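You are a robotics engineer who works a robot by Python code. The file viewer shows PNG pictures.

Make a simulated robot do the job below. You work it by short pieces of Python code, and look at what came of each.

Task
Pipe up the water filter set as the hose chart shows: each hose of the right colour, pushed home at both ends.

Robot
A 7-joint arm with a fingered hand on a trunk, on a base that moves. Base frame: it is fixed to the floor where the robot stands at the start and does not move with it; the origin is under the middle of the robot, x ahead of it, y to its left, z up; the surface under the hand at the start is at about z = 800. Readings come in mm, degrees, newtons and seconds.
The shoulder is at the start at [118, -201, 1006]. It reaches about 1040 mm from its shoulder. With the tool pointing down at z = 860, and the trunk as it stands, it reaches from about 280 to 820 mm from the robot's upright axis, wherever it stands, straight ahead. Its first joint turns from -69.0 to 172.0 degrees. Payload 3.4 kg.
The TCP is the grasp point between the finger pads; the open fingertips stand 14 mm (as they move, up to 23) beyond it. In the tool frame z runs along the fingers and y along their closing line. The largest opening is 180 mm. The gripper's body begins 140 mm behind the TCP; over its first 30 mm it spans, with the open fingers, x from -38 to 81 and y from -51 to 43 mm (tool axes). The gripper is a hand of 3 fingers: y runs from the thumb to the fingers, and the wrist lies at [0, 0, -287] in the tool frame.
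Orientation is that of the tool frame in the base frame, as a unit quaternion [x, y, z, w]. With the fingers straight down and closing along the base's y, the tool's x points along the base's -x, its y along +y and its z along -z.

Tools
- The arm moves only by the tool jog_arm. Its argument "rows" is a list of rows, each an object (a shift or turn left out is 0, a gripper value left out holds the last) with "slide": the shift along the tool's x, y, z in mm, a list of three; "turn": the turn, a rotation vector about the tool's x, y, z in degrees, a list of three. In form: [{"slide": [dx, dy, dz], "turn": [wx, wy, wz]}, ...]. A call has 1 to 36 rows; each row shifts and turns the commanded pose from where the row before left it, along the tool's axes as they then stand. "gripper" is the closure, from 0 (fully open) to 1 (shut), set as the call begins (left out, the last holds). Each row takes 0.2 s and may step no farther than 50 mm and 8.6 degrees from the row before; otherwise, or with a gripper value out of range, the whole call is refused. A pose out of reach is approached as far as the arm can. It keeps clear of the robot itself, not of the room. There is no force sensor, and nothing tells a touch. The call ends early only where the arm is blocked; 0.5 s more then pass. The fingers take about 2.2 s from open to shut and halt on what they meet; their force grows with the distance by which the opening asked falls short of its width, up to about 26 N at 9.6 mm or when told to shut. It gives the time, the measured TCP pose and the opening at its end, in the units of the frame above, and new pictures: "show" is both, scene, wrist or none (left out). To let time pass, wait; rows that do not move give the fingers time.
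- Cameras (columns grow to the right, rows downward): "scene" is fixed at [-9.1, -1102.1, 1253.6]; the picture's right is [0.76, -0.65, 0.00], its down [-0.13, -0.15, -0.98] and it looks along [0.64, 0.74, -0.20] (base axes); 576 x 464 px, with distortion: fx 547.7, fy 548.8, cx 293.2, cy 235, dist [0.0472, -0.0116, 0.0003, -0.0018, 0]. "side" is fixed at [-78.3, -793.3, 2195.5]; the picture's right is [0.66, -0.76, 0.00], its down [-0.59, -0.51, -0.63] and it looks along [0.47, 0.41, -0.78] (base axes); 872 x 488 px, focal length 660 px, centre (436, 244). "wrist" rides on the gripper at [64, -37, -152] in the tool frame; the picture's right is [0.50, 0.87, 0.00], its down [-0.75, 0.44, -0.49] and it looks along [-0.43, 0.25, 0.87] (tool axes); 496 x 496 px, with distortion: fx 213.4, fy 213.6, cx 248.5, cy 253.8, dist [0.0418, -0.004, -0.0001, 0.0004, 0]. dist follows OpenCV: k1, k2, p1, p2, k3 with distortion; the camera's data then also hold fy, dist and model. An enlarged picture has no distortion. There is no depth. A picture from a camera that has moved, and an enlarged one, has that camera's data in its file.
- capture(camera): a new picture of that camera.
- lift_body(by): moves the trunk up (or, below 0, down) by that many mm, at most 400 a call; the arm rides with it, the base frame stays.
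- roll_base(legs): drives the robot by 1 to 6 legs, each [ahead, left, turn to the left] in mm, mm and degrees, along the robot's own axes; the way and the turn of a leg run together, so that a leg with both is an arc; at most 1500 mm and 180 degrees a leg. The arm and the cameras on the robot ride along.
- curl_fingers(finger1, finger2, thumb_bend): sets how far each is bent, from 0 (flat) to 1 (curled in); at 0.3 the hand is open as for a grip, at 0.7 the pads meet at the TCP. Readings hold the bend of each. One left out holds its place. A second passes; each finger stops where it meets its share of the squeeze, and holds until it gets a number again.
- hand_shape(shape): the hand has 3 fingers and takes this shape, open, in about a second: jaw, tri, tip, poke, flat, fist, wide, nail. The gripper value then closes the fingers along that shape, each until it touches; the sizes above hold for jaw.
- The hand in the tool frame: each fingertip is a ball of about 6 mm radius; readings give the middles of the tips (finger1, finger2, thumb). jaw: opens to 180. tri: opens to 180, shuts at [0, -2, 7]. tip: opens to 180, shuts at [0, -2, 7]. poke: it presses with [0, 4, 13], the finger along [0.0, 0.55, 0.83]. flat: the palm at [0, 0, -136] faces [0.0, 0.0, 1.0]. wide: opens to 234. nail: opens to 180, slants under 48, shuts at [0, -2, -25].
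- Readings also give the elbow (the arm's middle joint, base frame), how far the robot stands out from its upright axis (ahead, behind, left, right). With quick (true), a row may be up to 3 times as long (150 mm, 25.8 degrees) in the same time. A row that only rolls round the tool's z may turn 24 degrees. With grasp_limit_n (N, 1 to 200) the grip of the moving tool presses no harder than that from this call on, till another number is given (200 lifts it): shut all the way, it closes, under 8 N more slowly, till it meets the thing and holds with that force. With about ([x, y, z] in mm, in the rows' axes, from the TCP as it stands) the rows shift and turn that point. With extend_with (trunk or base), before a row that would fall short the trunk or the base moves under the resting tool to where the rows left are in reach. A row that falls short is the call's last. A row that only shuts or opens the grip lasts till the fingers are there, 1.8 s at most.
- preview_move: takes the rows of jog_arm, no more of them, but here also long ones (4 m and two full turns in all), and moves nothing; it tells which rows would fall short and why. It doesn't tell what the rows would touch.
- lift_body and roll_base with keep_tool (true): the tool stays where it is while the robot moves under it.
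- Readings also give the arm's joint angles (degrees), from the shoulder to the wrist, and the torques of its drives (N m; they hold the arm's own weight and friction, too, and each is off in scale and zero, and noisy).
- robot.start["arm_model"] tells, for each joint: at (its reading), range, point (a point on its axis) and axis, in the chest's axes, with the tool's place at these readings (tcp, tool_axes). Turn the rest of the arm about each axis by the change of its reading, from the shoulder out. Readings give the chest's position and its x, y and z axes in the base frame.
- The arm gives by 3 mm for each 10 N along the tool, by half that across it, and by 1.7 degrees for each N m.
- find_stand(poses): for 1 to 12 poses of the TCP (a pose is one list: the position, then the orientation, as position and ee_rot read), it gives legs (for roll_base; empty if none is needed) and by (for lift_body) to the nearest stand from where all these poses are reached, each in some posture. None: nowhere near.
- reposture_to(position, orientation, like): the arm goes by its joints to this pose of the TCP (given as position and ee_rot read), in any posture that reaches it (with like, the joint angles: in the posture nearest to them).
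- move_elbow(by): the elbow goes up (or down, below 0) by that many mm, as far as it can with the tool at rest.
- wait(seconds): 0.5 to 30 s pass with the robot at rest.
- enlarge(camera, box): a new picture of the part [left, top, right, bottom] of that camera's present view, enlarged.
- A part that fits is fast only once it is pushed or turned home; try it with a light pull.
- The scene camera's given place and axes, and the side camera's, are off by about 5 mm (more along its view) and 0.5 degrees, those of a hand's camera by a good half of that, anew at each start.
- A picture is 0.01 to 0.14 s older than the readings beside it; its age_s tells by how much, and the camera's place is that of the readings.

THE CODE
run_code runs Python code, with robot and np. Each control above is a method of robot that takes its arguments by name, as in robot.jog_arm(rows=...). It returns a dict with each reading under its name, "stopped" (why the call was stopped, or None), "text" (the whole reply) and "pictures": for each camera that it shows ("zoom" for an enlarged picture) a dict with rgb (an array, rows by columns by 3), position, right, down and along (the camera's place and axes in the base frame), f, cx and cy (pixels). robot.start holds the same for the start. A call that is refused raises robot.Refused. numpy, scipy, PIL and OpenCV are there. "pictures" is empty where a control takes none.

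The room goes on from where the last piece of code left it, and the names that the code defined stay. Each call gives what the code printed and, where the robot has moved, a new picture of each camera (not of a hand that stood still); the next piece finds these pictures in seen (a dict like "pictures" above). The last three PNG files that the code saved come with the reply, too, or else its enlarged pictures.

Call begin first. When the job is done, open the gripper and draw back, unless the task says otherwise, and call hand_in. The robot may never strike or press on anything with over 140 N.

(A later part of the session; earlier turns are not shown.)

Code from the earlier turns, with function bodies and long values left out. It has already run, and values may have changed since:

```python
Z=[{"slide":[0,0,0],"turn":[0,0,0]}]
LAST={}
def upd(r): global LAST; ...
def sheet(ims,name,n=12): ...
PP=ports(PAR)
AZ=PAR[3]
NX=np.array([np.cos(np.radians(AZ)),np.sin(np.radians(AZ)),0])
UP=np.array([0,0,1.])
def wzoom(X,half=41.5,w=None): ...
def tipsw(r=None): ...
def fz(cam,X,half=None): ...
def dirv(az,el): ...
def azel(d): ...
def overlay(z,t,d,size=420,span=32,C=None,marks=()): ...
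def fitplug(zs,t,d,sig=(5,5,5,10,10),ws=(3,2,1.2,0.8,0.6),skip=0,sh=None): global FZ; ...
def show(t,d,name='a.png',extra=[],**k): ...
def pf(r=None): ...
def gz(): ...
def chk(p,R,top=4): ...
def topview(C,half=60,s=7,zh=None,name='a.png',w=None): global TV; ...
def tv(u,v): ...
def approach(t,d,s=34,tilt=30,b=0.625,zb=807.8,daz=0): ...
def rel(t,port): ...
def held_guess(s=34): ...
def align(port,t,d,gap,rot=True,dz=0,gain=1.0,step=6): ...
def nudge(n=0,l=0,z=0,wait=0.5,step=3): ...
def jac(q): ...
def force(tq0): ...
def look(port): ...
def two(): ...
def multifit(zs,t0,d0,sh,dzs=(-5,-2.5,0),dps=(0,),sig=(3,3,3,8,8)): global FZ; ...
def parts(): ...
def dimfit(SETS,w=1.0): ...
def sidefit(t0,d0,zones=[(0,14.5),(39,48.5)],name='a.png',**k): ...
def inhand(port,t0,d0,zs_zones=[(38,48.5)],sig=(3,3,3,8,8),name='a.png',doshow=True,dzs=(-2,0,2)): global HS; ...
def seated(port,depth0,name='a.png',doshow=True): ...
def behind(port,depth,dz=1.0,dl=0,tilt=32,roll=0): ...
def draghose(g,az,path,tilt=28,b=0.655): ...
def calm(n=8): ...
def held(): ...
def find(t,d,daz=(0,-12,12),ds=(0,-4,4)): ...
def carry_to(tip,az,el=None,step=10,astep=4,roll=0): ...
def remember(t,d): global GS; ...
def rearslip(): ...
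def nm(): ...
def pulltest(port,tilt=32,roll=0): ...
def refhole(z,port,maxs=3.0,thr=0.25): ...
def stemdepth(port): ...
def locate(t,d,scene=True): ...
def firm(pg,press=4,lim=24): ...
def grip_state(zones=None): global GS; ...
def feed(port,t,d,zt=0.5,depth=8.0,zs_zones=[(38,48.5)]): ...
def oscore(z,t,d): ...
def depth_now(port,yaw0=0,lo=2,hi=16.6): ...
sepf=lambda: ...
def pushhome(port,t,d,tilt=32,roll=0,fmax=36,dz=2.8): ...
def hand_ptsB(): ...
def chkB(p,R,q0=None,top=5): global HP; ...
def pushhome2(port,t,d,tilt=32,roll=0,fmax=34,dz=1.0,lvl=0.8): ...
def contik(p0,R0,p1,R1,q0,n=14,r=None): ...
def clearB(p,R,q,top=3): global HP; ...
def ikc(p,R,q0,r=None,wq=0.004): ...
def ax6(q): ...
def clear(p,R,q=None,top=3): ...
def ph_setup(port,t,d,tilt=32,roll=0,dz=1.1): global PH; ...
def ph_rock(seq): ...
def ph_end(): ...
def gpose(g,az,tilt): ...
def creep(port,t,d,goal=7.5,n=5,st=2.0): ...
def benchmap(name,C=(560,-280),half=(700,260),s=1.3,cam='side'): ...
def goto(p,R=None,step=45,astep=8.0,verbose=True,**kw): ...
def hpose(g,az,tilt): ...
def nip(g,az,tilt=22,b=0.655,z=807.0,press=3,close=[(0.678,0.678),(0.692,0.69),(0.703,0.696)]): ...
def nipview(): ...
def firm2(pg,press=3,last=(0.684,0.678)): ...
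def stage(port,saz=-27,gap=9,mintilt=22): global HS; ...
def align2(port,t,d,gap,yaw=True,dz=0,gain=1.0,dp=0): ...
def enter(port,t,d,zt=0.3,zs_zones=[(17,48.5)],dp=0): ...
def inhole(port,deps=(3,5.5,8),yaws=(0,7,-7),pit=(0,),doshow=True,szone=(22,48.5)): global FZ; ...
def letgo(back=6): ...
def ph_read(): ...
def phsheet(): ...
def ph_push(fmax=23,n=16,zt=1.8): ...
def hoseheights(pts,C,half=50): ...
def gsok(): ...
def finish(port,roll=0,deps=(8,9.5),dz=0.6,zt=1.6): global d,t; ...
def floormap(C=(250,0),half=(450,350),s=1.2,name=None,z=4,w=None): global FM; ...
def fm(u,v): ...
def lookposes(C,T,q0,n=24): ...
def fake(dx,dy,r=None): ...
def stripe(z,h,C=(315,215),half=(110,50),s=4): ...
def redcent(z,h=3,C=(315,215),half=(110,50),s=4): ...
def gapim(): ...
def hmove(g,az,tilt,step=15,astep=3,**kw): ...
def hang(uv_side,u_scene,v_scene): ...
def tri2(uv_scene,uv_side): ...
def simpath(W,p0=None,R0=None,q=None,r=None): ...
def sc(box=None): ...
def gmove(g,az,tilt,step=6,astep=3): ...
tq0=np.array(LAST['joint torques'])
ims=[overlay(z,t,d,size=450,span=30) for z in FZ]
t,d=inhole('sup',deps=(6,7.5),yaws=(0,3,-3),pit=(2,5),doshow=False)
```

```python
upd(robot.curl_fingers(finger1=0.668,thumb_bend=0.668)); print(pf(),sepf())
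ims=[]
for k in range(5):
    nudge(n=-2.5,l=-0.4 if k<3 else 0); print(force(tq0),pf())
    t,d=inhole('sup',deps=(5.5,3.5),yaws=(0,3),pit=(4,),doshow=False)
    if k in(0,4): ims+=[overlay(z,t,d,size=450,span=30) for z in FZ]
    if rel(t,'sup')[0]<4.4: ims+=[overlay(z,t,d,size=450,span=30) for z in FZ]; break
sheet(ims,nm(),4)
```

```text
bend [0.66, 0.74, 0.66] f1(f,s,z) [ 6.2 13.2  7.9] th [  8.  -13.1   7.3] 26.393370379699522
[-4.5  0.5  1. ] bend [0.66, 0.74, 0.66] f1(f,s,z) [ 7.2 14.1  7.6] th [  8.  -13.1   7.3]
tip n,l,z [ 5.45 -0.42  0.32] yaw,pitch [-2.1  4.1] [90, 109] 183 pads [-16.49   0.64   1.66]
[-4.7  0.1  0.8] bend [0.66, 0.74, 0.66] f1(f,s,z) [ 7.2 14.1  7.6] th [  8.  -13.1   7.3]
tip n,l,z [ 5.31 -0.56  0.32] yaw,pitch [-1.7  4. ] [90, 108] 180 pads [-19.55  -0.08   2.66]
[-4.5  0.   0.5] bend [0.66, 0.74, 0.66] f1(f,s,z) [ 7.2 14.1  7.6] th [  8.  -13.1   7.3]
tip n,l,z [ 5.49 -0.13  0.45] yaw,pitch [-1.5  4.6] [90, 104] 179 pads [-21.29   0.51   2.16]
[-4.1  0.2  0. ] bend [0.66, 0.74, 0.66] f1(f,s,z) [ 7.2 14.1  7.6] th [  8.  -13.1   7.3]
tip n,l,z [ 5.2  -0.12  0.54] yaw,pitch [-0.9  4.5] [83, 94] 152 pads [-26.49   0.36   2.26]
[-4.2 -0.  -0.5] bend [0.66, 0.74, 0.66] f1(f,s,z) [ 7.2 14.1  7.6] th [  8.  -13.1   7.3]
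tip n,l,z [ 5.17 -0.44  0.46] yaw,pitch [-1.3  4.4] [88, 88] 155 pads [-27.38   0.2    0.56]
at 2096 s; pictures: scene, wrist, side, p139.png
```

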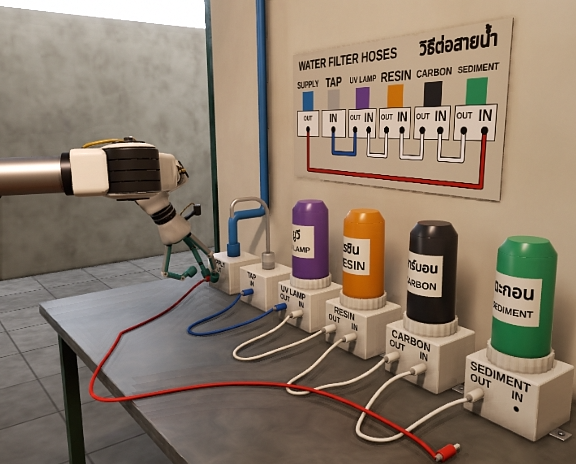

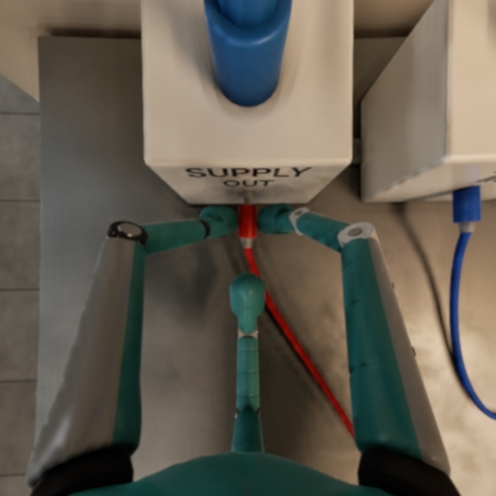

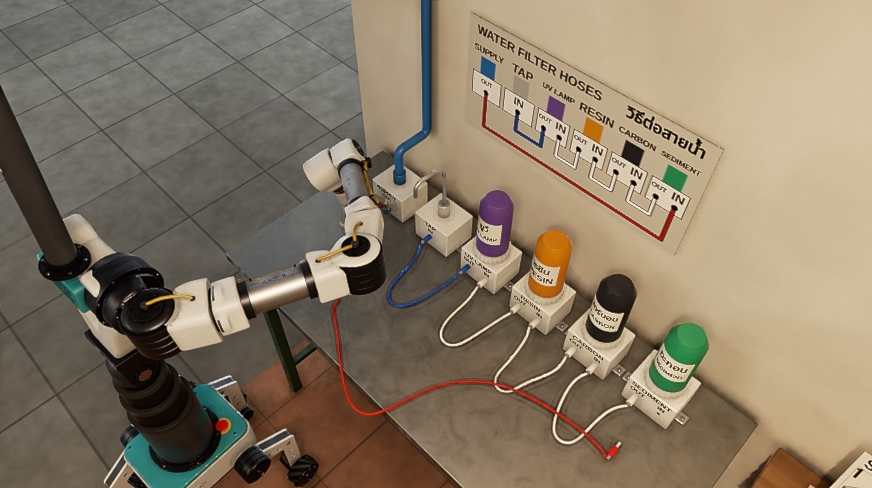

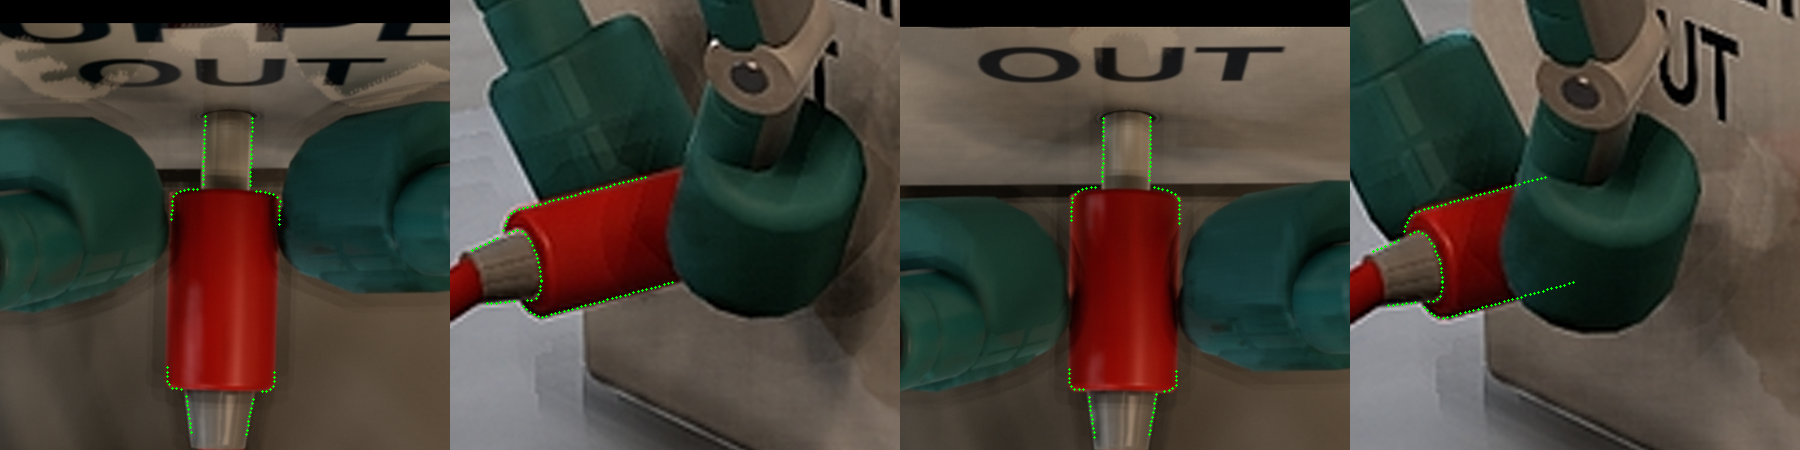

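```python
letgo(6)
t,d=inhole('sup',deps=(5.3,),yaws=(0,-3,3),pit=(4,),doshow=False)
t,d=ph_setup('sup',t,d,tilt=32,dz=0.6); PH['upv']=UP
upd(robot.curl_fingers(finger1=0.702,thumb_bend=0.693)); print(pf(),sepf(),PH['e'])
t,d=inhole('sup',deps=(5.3,),yaws=(0,-3,3),pit=(4,),doshow=True)
```

```text
tip n,l,z [ 4.61 -1.37  0.3 ] yaw,pitch [-1.1  3.7] [97, 82] 167 pads [-33.    -0.61   2.95]
tip n,l,z [5.24 0.12 0.51] yaw,pitch [-1.1  4.5] [102, 48] 134 pads [-42.33  -1.55  -1.31]
start off [0.92 0.18 0.14] cmd off [1.22 2.09 0.57]
on ferrule bend [0.69, 0.74, 0.67] f1(f,s,z) [3.8 6.7 6.9] th [  5.5 -10.1   7. ] sep 16.9 tips [-44.53   3.1   -4.28] ferrule [-43.1    1.04  -3.28]
bend [0.7, 0.74, 0.68] f1(f,s,z) [3.2 6.4 6.8] th [  5.5 -10.1   7. ] 16.64001201922643 [-0.06 -0.83  2.62]
tip n,l,z [5.06 0.1  0.18] yaw,pitch [-3.2  5. ] [60, 23] 78 pads [-45.2    3.52  -4.68]
at 2111 s; pictures: scene, wrist, side, p140.png
```

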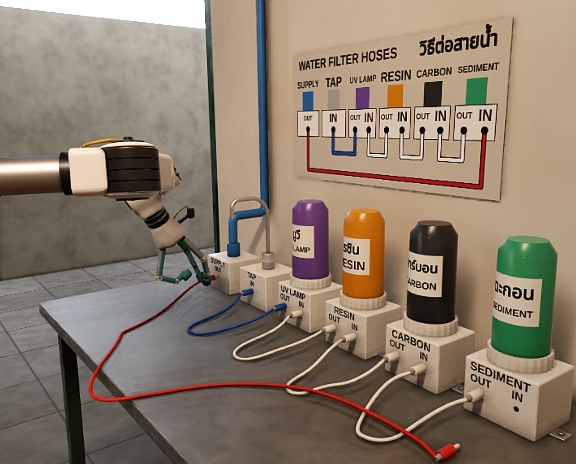

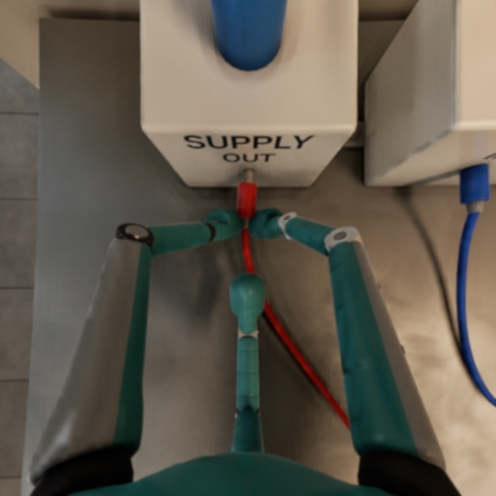

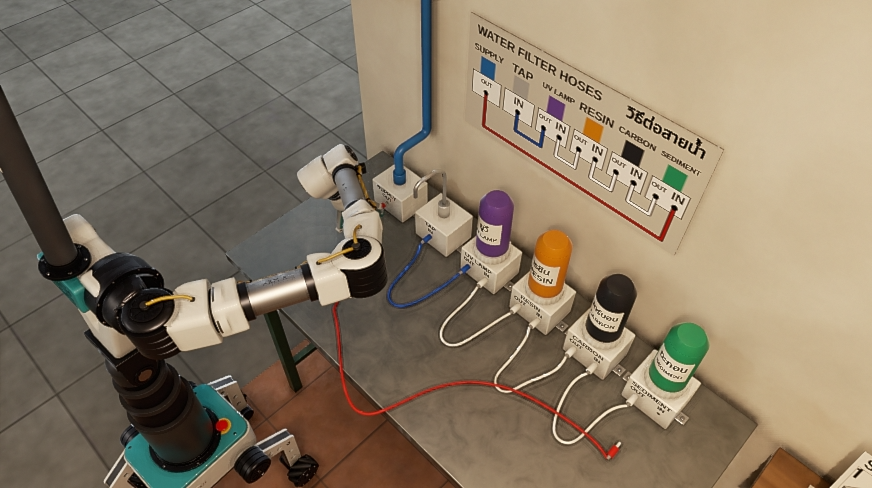

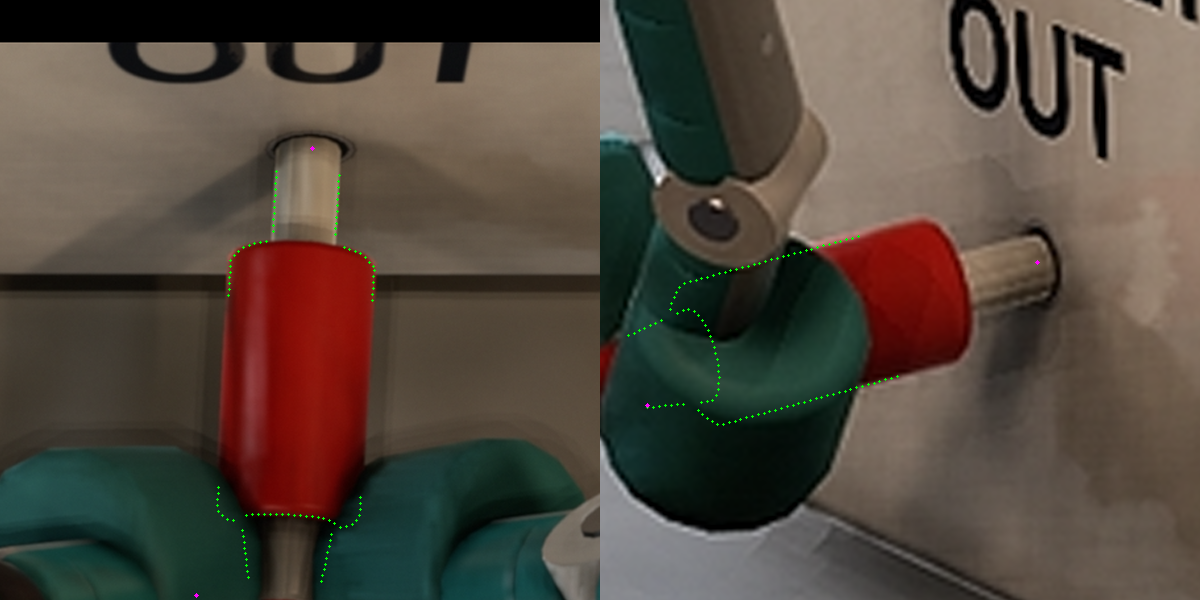

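```python
for k in range(2): nudge(l=-1.2,z=1.9,n=0.3); ph_read()
PH['e']=np.zeros(3)
st=ph_push(zt=1.6); print(st); phsheet()
```

```text
cmd [ 0.3 -1.2  1.9] pad [-42.6   1.8  -0.8] tips [-45.7   2.7  -2.7] F [ 0.6 -0.5 -0.3] sep 14.8 depth 5.0 yaw -2.9
cmd [ 0.6 -2.4  3.8] pad [-42.7  -1.8   0.7] tips [-45.7  -0.9  -1.2] F [ 1.6 -0.6 -0.7] sep 14.8 depth 5.2 yaw -0.6
cmd [ 3.1 -2.4  3.8] pad [-41.3  -2.1   1.9] tips [-43.2  -0.3   0. ] F [ 2.9 -0.3  0.2] sep 14.0 depth 6.1 yaw -0.5
cmd [ 5.6 -2.5  3.6] pad [-37.7  -1.5   0.9] tips [-40.9  -1.   -1. ] F [ 3.9 -0.5  0.1] sep 12.8 depth 7.8 yaw 3.0
cmd [ 8.1 -1.3  3.6] pad [-34.7  -0.5   2.1] tips [-37.7   2.3  -0.1] F [2.6 1.  1.6] sep 15.1 depth 8.4 yaw 0.2
cmd [10.6 -1.3  3.3] pad [-32.4  -2.4   0.4] tips [-33.2   2.1  -0.2] F [3.9 2.  1.3] sep 15.9 depth 7.9 yaw -2.3
cmd [13.1 -2.2  4. ] pad [-30.2  -0.7   1.5] tips [-31.1   4.3   0.5] F [5.  1.8 2.4] sep 15.3 depth 9.4 yaw -2.5
cmd [15.6 -3.2  4. ] pad [-27.5  -1.8   1.1] tips [-28.4   3.3   0.1] F [5.3 1.  3. ] sep 15.3 depth 9.3 yaw -2.1
cmd [18.1 -4.   4.6] pad [-22.7  -1.3   3. ] tips [-27.    0.7   1.2] F [ 0.3 -0.6 -0.5] sep 10.9 depth 11.8 yaw 3.3
cmd [20.6 -2.7  4. ] pad [-20.3  -1.8   1.8] tips [-24.5   0.3  -0. ] F [ 0.3 -0.4 -0.3] sep 10.9 depth 11.7 yaw 2.7
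far
at 2126 s; pictures: scene, wrist, side, p141.png
```

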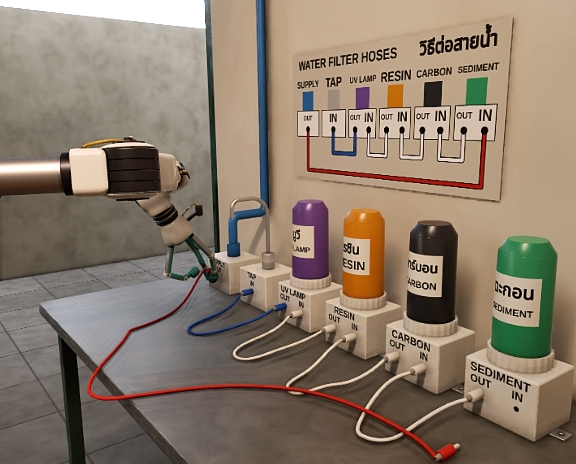

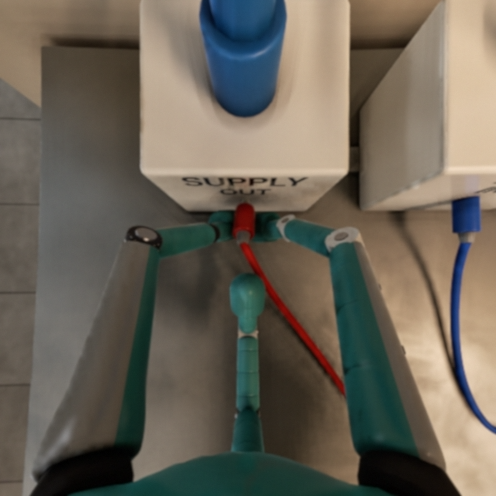

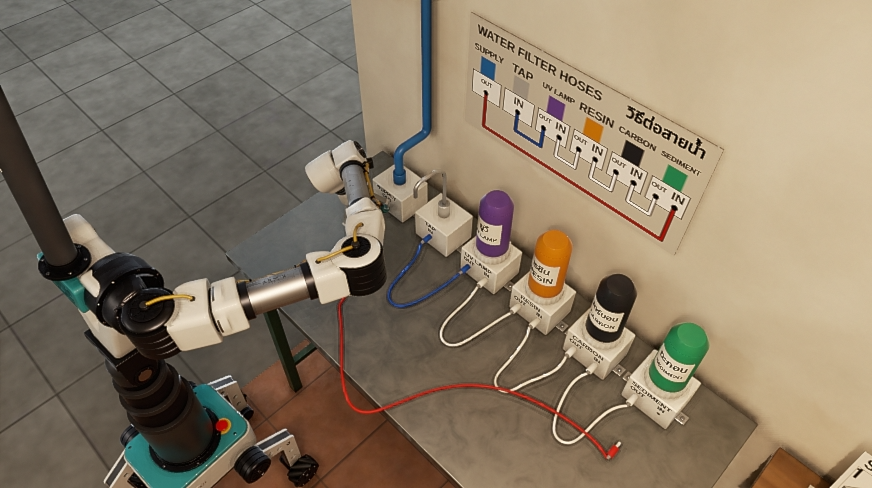

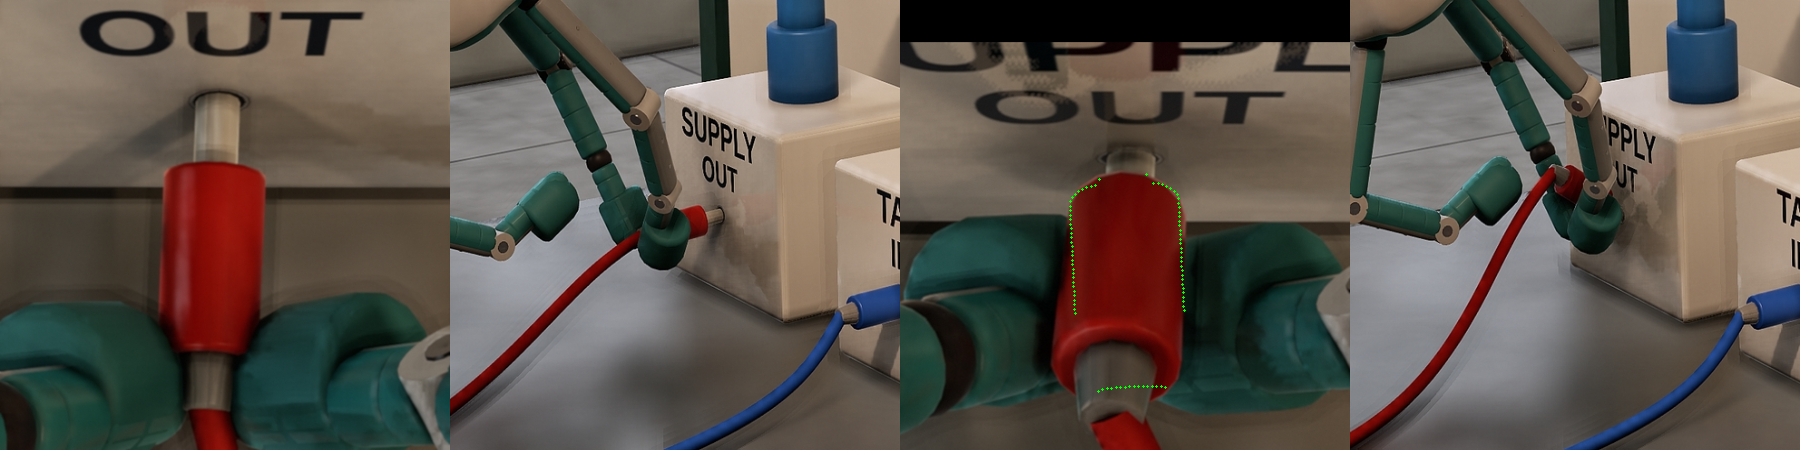

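```python
port='sup'
def anypose(port,pits,deps,yaws=(0,),name=None):
    global FZ
    zw=wzoom(PP[port]-NX*22); zs=fz('scene',PP[port]-NX*22); best=None
    for dep in deps:
        zw['zones']=[(max(dep,0)+2,48.5)]; zs['zones']=[(22,48.5)]
        for y in yaws:
            for pe in pits:
                dd=dirv(AZ+y,pe); t,d,info=fitplug([zw,zs],PP[port]+dd*dep,dd,sig=(3,1.5,2,5,8),sh=[0.8,0.05],ws=(2.5,1.5,0.6))
                if best is None or info['inl']>best[2]['inl']: best=(t,d,info,FZ)
    t,d,info,FZ=best
    print('tip n,l,z',rel(t,port),'yaw,pitch',np.round([azel(d)[0]-AZ,azel(d)[1]],1),info['n'],info['inl'],'pads',rel(tipsw()[[0,2]].mean(0),port))
    return t,d,[overlay(z,t,d,size=500,span=32,marks=[PP[port]]) for z in FZ]
t,d,ims=anypose(port,(-25,-32,-40,-48),(1,4,7),(0,-4)); sheet(ims,nm())
```

```text
tip n,l,z [ 3.51 -1.05 -1.02] yaw,pitch [ -3.1 -34.1] [161, 81] 188 pads [-24.55   0.27  -0.03]
at 2126 s; pictures: p142.png
```

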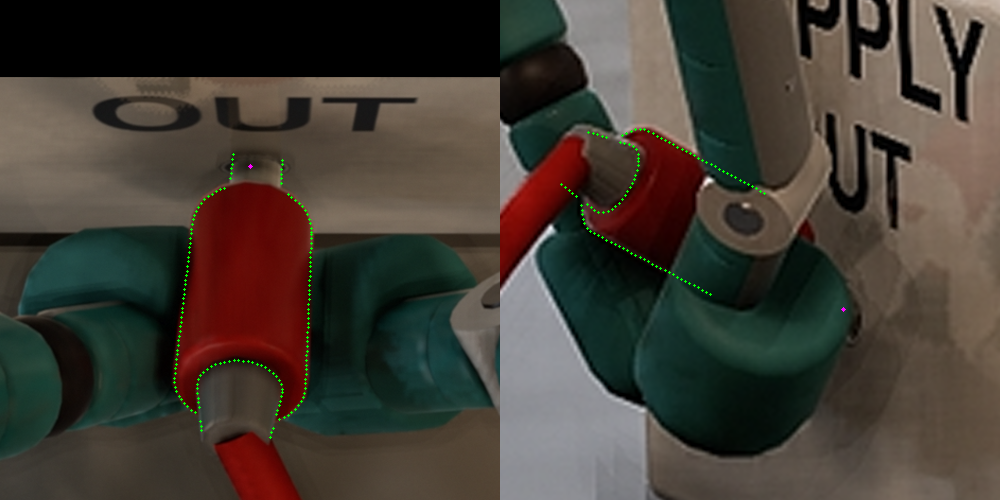

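```python
ims=[]
for k in range(6):
    nudge(z=-3.0,l=-0.3,step=2); pe=azel(d)[1]; dep=rel(t,port)[0]
    t,d,im=anypose(port,(pe+4,pe+9),(dep,dep+2),(azel(d)[0]-AZ,)); print(force(PH['tq0']))
    if rel(t,port)[0]<2 or azel(d)[1]>-4: break
sheet(im,nm())
```

```text
tip n,l,z [ 3.46 -0.96 -1.95] yaw,pitch [ -4.3 -31.7] [157, 79] 214 pads [-23.94   0.11  -5.23]
[ 0.  -0.4 -0.1]
tip n,l,z [ 3.67 -1.04 -1.77] yaw,pitch [ -5.  -28.9] [161, 83] 226 pads [-23.62  -0.07  -7.53]
[-0.1 -0.7  0.4]
tip n,l,z [ 2.45 -2.31 -1.41] yaw,pitch [ -7.5 -17.8] [62, 73] 79 pads [-23.94   0.11  -9.13]
[ 0.1 -0.7  0.5]
tip n,l,z [ 0.76 -0.86 -2.13] yaw,pitch [ -6.7 -11.7] [29, 57] 60 pads [-25.2   -0.48 -12.83]
[-0.2  0.  -0.1]
at 2131 s; pictures: scene, wrist, side, p143.png
```

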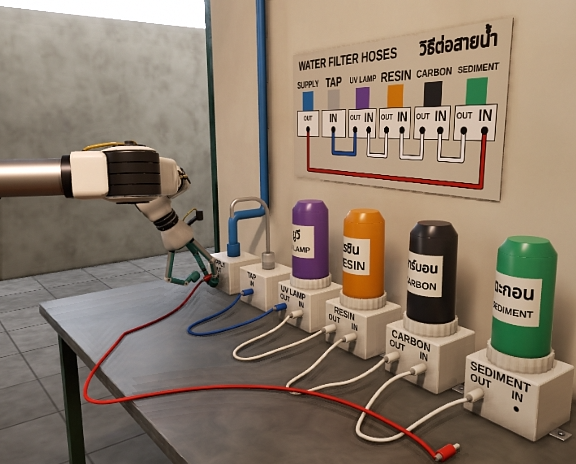

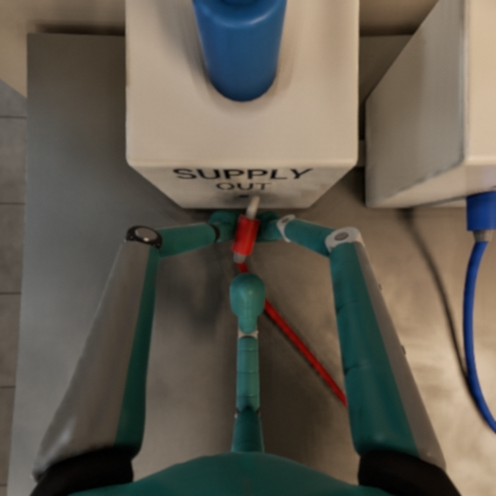

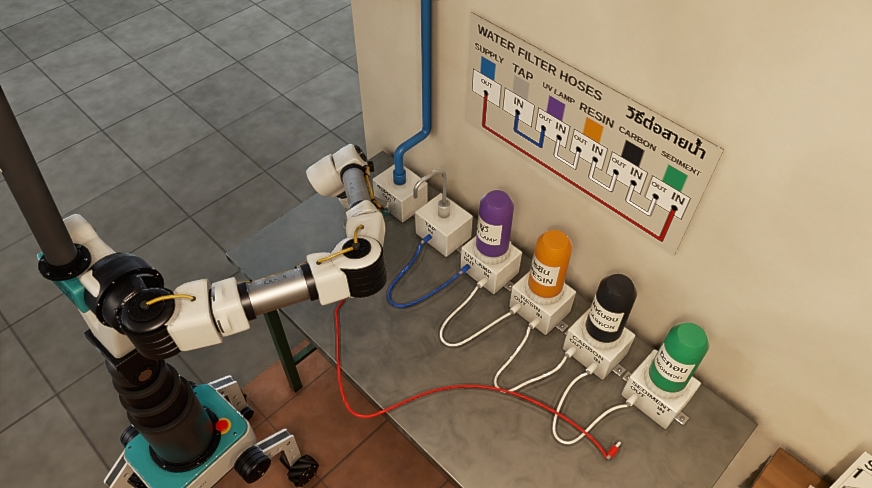

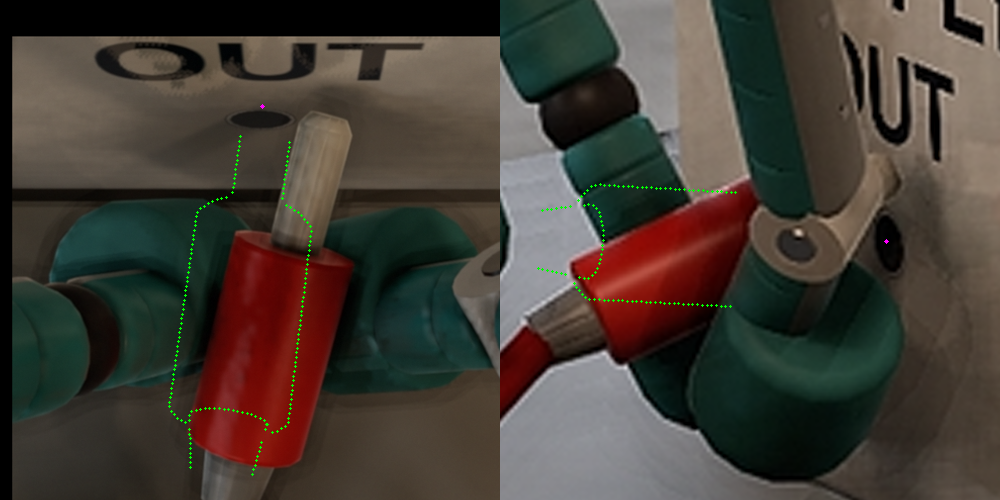

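```python
nudge(n=-3,z=-10,step=2); print(tipsw()[[0,2]]); ims=[gz()['rgb']]
nudge(n=-6,l=25,z=-3,step=3); print(tipsw()[[0,2]]); ims.append(gz()['rgb'])
for b in [0.68,0.66,0.635]: upd(robot.curl_fingers(finger1=b,thumb_bend=b))
upd(robot.jog_arm(rows=Z,grasp_limit_n=12)); ims.append(gz()['rgb'])
upd(robot.curl_fingers(finger1=0.6,thumb_bend=0.6))
nudge(n=-8,z=35,step=6); sheet(ims,nm()); topview([720,150],60,6,name=nm())
```

```text
[[738.85 115.45 816.87]
 [743.44 125.31 815.92]]
[[734.85 140.05 814.77]
 [739.44 149.91 813.82]]
at 2142 s; pictures: scene, wrist, side, p144.png, p145.png
```

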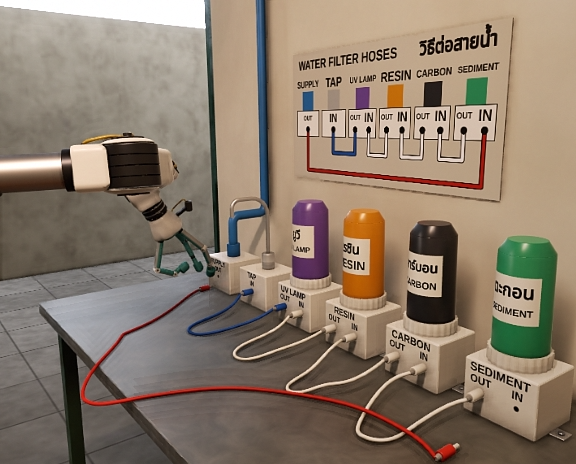

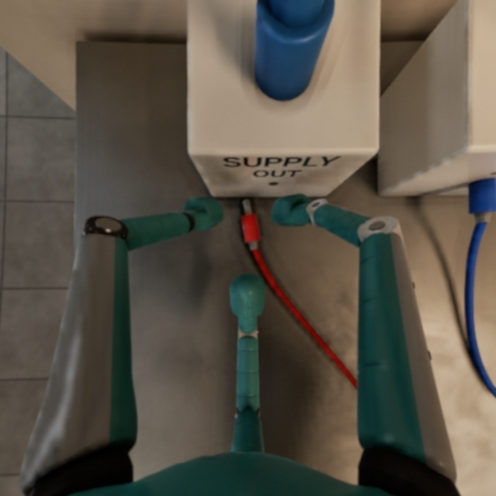

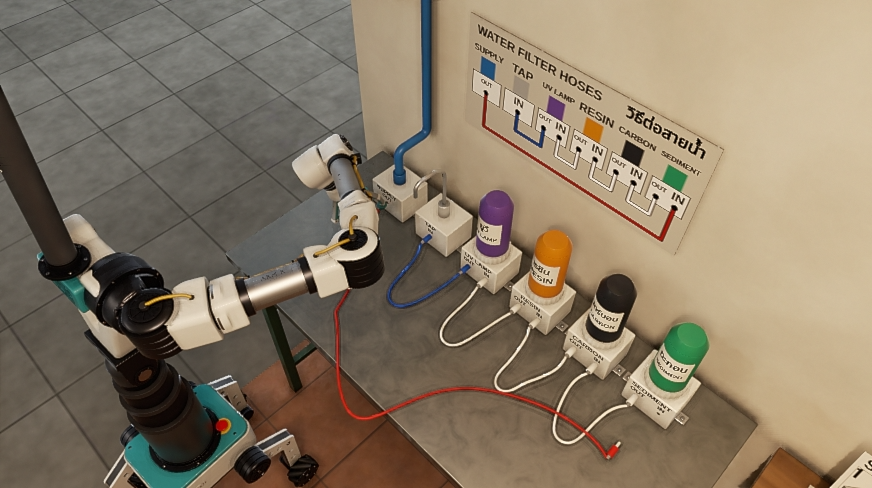

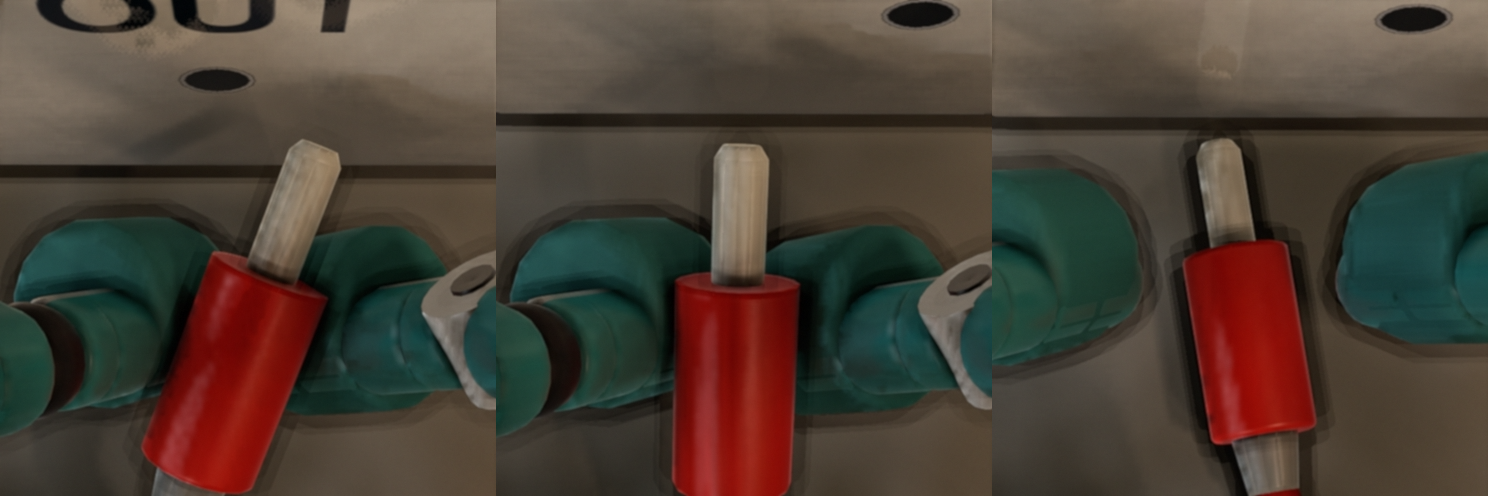

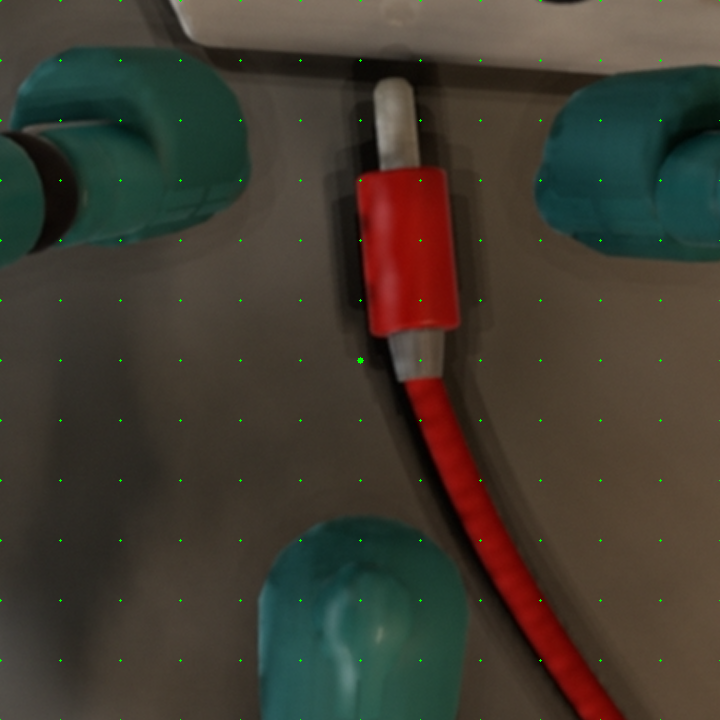

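```python
t,d=find(tv(393,78),dirv(5,0))
t,d,pg=approach(t,d,s=35,tilt=33,b=0.64,zb=808.5,daz=-7)
firm2(pg,press=1.8,last=(0.679,0.679)); print(gsok(),sepf())
if gsok():
    nudge(n=-12,z=3,step=4)
    for b in [(0.683,0.681),(0.687,0.683)]:
        upd(robot.curl_fingers(finger1=b[0],thumb_bend=b[1])); print(pf(),sepf())
    calm(4); print(gsok())
```

```text
found [766.22 144.65 808.36] [ 5.3 -2.6] [189] 179
q [  96.   32. -101.   92. -122.   66.   11.] ikerr 0.0 [(('third', 'table'), 10), (('finger', 'box0'), 31), (('finger', 'table'), 33), (('finger', 'pipe'), 71)]
plug [766.29 144.92 808.61] [5.5 0.5] [190, 163] 298 axis z at 32: 808.3
settled [-0.67  0.08  0.27] cmd off [ 0.1   3.13 -0.59]
plug [766.37 144.97 808.66] [ 5.6 -0.7] [189, 86] 247 axis z at 32: 809.1
left to go [ 0.76 -0.12 -4.27]
off [1.54 0.52 1.57]
pressed [-1.1  0.1 -3.9] bend [0.66, 0.74, 0.66] f1(f,s,z) [ 7.6 14.1  6.6] th [  8.1 -14.    7.8] [808.25 807.44]
bend [0.67, 0.74, 0.66] f1(f,s,z) [ 8.3 11.5  6.9] th [  7.5 -13.1   6.8] [807.89 807.45]
bend [0.67, 0.74, 0.68] f1(f,s,z) [ 6.  11.6  7.4] th [  7.5 -11.5   8.3] [807.26 807.28]
1 bend [0.66, 0.74, 0.68] f1(f,s,z) [ 9.7 11.2  6.8] th [  6.2 -12.    9. ]
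tip f,l,z [36.4  4.8 -0. ] yaw 7.0 pitch -0.9 inl 113
True 23.591523901604997
bend [0.67, 0.74, 0.68] f1(f,s,z) [ 1.6 12.9  8.4] th [ 4.9 -8.8  7.3] 22.033156832374246
bend [0.68, 0.74, 0.67] f1(f,s,z) [-0.9 13.6  8.8] th [ 5.3 -9.2  7.4] 23.61778990506944
1 bend [0.68, 0.74, 0.68] f1(f,s,z) [ 1.7 11.6  7.2] th [  6.6 -10.3   8.3]
tip f,l,z [30.4 -9.5 -3. ] yaw -14.5 pitch -6.0 inl 116
False
at 2165 s; pictures: scene, wrist, side, a.png, g.png
```

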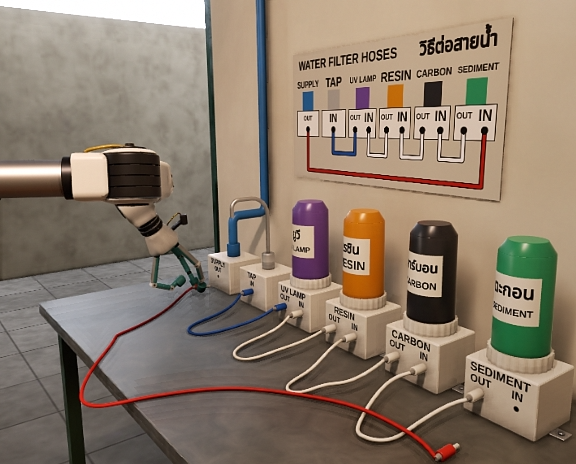

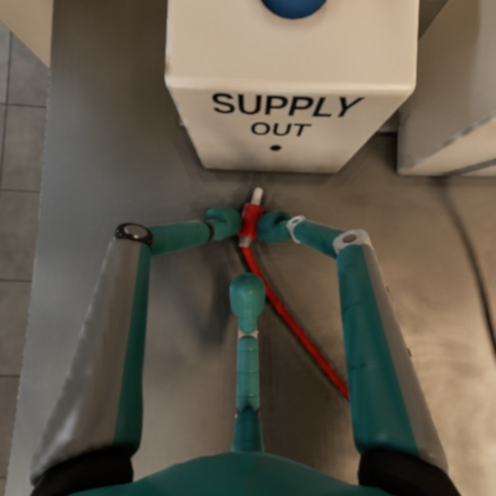

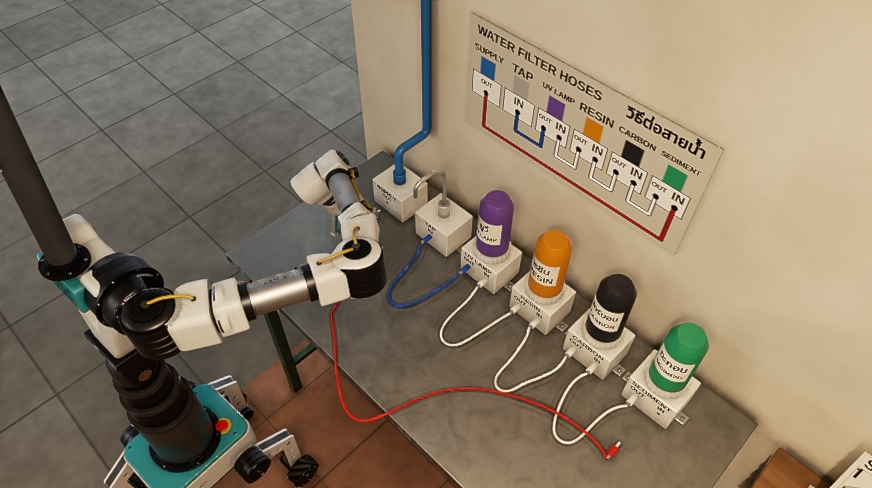

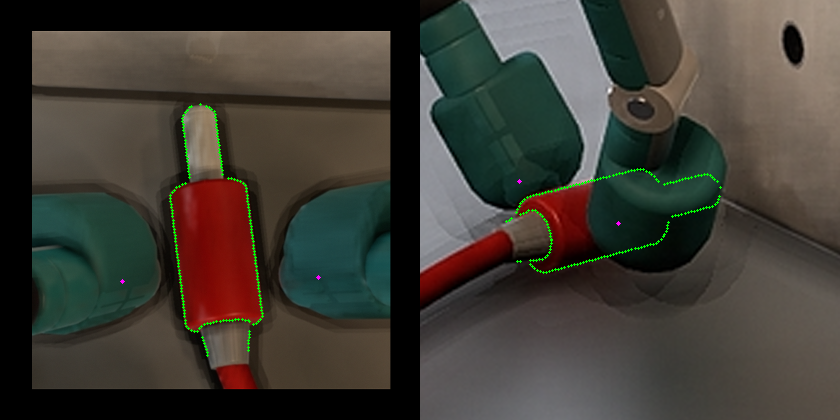

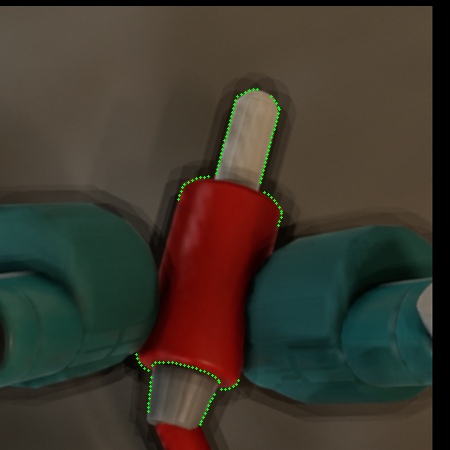

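```python
carry_to([742,135,830],-24,step=5); print(pf()); print(grip_state())
t,d=stage('sup',saz=-24)
```

```text
q [  98.   30.  -99.   95. -122.   74.   21.] ikerr 0.0 [(('third', 'table'), 34), (('finger', 'box0'), 47), (('finger', 'table'), 57)]
bend [0.68, 0.74, 0.68] f1(f,s,z) [ 1.7 11.6  7.2] th [  6.6 -10.3   8.3]
tip f,l,z [30.7 -9.5 -3.5] yaw -14.6 pitch -4.7 inl 118
q [  99.   32.  -99.   96. -122.   75.   20.] ikerr 0.0 [(('third', 'table'), 44), (('finger', 'box0'), 48), (('finger', 'table'), 67)]
bend [0.68, 0.74, 0.68] f1(f,s,z) [ 1.7 11.6  7.2] th [  6.6 -10.3   8.3]
tip f,l,z [30.7 -9.6 -3.4] yaw -14.7 pitch -4.5 inl 117
tip [743.81 123.39 836.27] az,pitch [-24.4  -3. ] {'n': [118, 88], 'inl': 189, 'shift': array([-0.6 ,  0.41,  0.  ,  0.01]), 'sd': array([0.36, 0.58, 0.21, 0.23, 0.19])} axis over balls -3.833127469100984
predicted [-9.83 -2.68 -0.85] [-4.2 -0.3]
tip n,l,z [-9.17 -1.81  0.06] yaw,pitch [-0.2  1. ] n [119, 58] 163 sd [0.09 0.1  0.37 0.22 0.5 ] holeshift [1.13 0.3  0.56]
bend [0.68, 0.74, 0.68] f1(f,s,z) [ 1.7 11.6  7.2] th [  6.6 -10.3   8.3]
q [  98.   40. -100.   93. -118.   57.   -7.] ikerr 0.0 [(('finger', 'box0'), 6), (('third', 'table'), 40), (('finger', 'pipe'), 41), (('finger', 'box1'), 57)]
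tilt 35.99322624627693
at 2171 s; pictures: scene, wrist, side, p146.png
```

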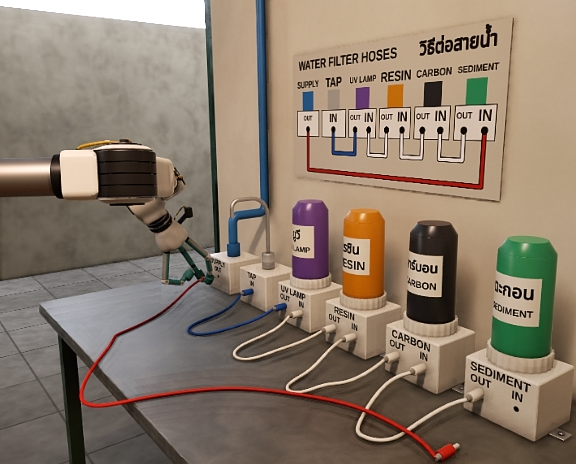

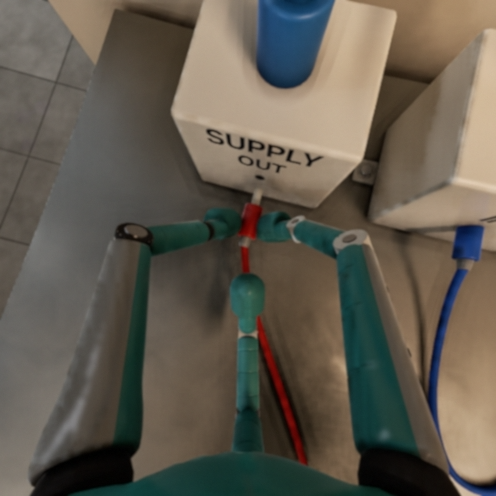

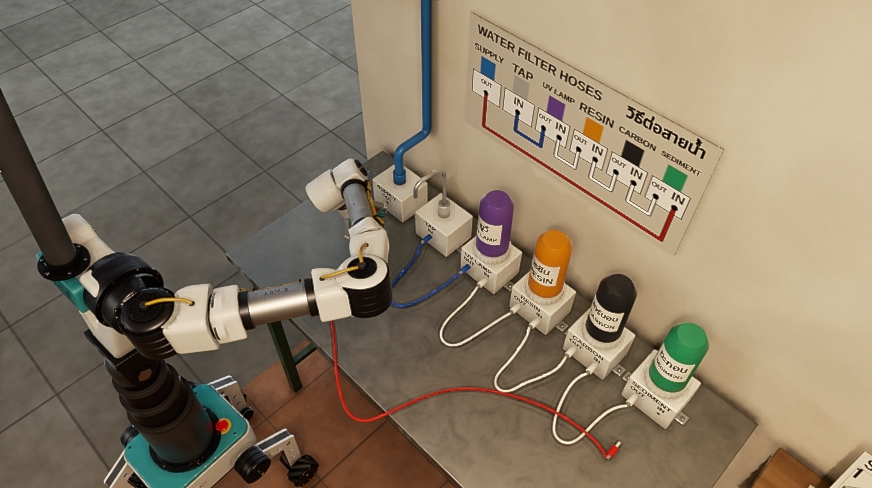

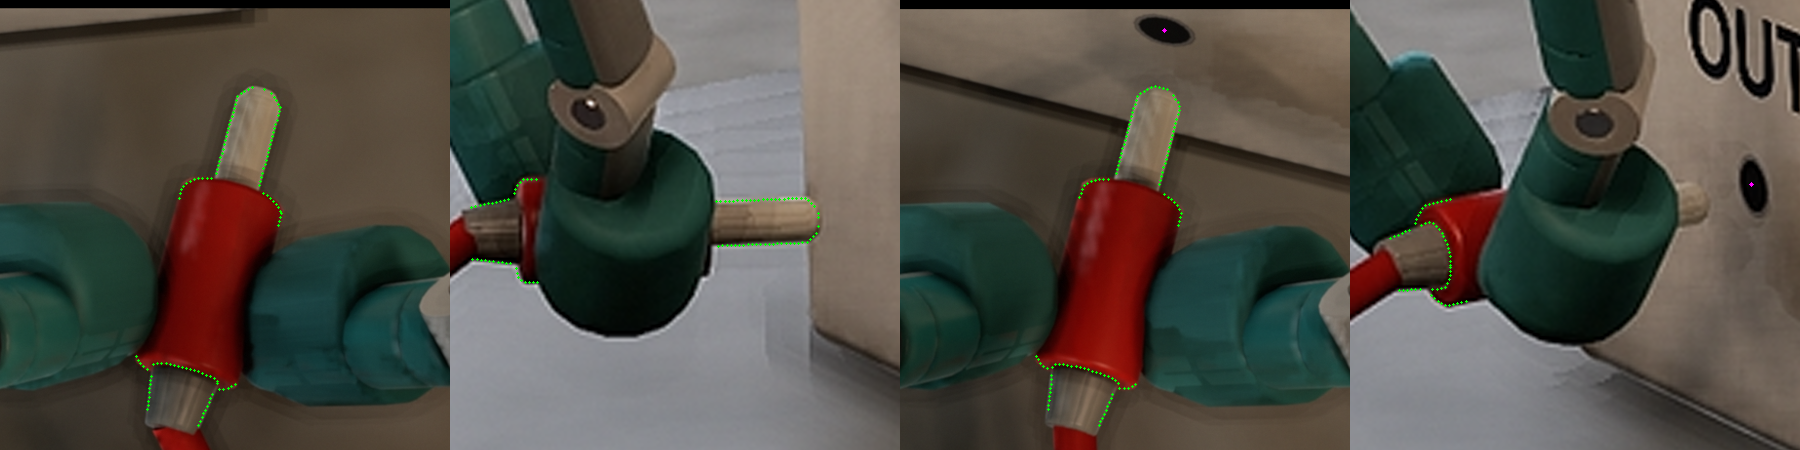

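```python
t,d=enter('sup',t,d)
if rel(t,'sup')[0]>1 and abs(azel(d)[1])<5: t,d=creep('sup',t,d,n=6)
```

```text
tip n,l,z [-4.87  1.38  0.25] yaw,pitch [0.4 1.1] n [121, 76] 177 sd [0.09 0.1  0.33 0.22 0.47] holeshift [0.95 1.33 0.46]
tip n,l,z [-2.74 -0.52  1.32] yaw,pitch [0.2 1.3] n [119, 76] 177 sd [0.09 0.1  0.34 0.22 0.47] holeshift [ 0.39 -0.63  0.15]
tip n,l,z [-1.98  0.19  0.99] yaw,pitch [0.5 1.4] n [118, 78] 173 sd [0.09 0.1  0.35 0.21 0.49] holeshift [0.55 0.72 0.26]
n 0.5 slip [-0.29  0.12  0.15] 52 [ 0.   0.1 -1.1] bend [0.68, 0.74, 0.68] f1(f,s,z) [ 1.7 11.6  7.2] th [  6.6 -10.3   8.3]
n 2.6 slip [-0.29  0.18  0.21] 50 [ 0.5  0.  -1.2] bend [0.68, 0.74, 0.68] f1(f,s,z) [ 1.7 11.6  7.2] th [  6.6 -10.3   8.3]
tip n,l,z [ 1.92 -0.23  0.45] yaw,pitch [0.6 1.2] [108, 77] 159 pads [-33.38  -0.4    2.22]
s 35.3 [ 0.3  0.1 -0.1] bend [0.68, 0.74, 0.68] f1(f,s,z) [ 1.7 11.6  7.2] th [  6.6 -10.3   8.3]
tip n,l,z [ 2.48 -0.19  0.18] yaw,pitch [0.5 1.3] [108, 77] 162 pads [-34.03   0.36   0.42]
s 36.5 [ 2.7  0.  -0.5] bend [0.68, 0.74, 0.68] f1(f,s,z) [-0.1 11.3  7.1] th [  6.6 -10.3   8.3]
tip n,l,z [ 3.83 -1.27  0.38] yaw,pitch [-1.2  0.5] [107, 77] 170 pads [-31.81  -0.88   0.14]
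s 35.6 [ 3.   0.5 -0.2] bend [0.68, 0.74, 0.68] f1(f,s,z) [-0.1 11.3  7.1] th [  6.6 -10.3   8.3]
tip n,l,z [ 4.31 -0.69  0.28] yaw,pitch [-2.4  2.3] [104, 77] 169 pads [-31.32   0.85  -0.76]
s 35.6 [ 4.1 -0.5  0.3] bend [0.69, 0.74, 0.68] f1(f,s,z) [-0.5 11.5  7.8] th [  6.6 -10.3   8.3]
tip n,l,z [ 5.58 -0.09  0.46] yaw,pitch [-1.3  1.7] [101, 78] 176 pads [-28.16   0.78  -0.16]
s 33.7 [ 2.   0.2 -0.6] bend [0.65, 0.74, 0.69] f1(f,s,z) [ 7.7 13.6  9.4] th [ 5.6 -9.6  8.6]
tip n,l,z [ 6.   -0.4   0.09] yaw,pitch [3.1 3.6] [58, 107] 161 pads [-21.78  -1.59   0.69]
at 2182 s; pictures: scene, wrist, side, p147.png, p148.png
```

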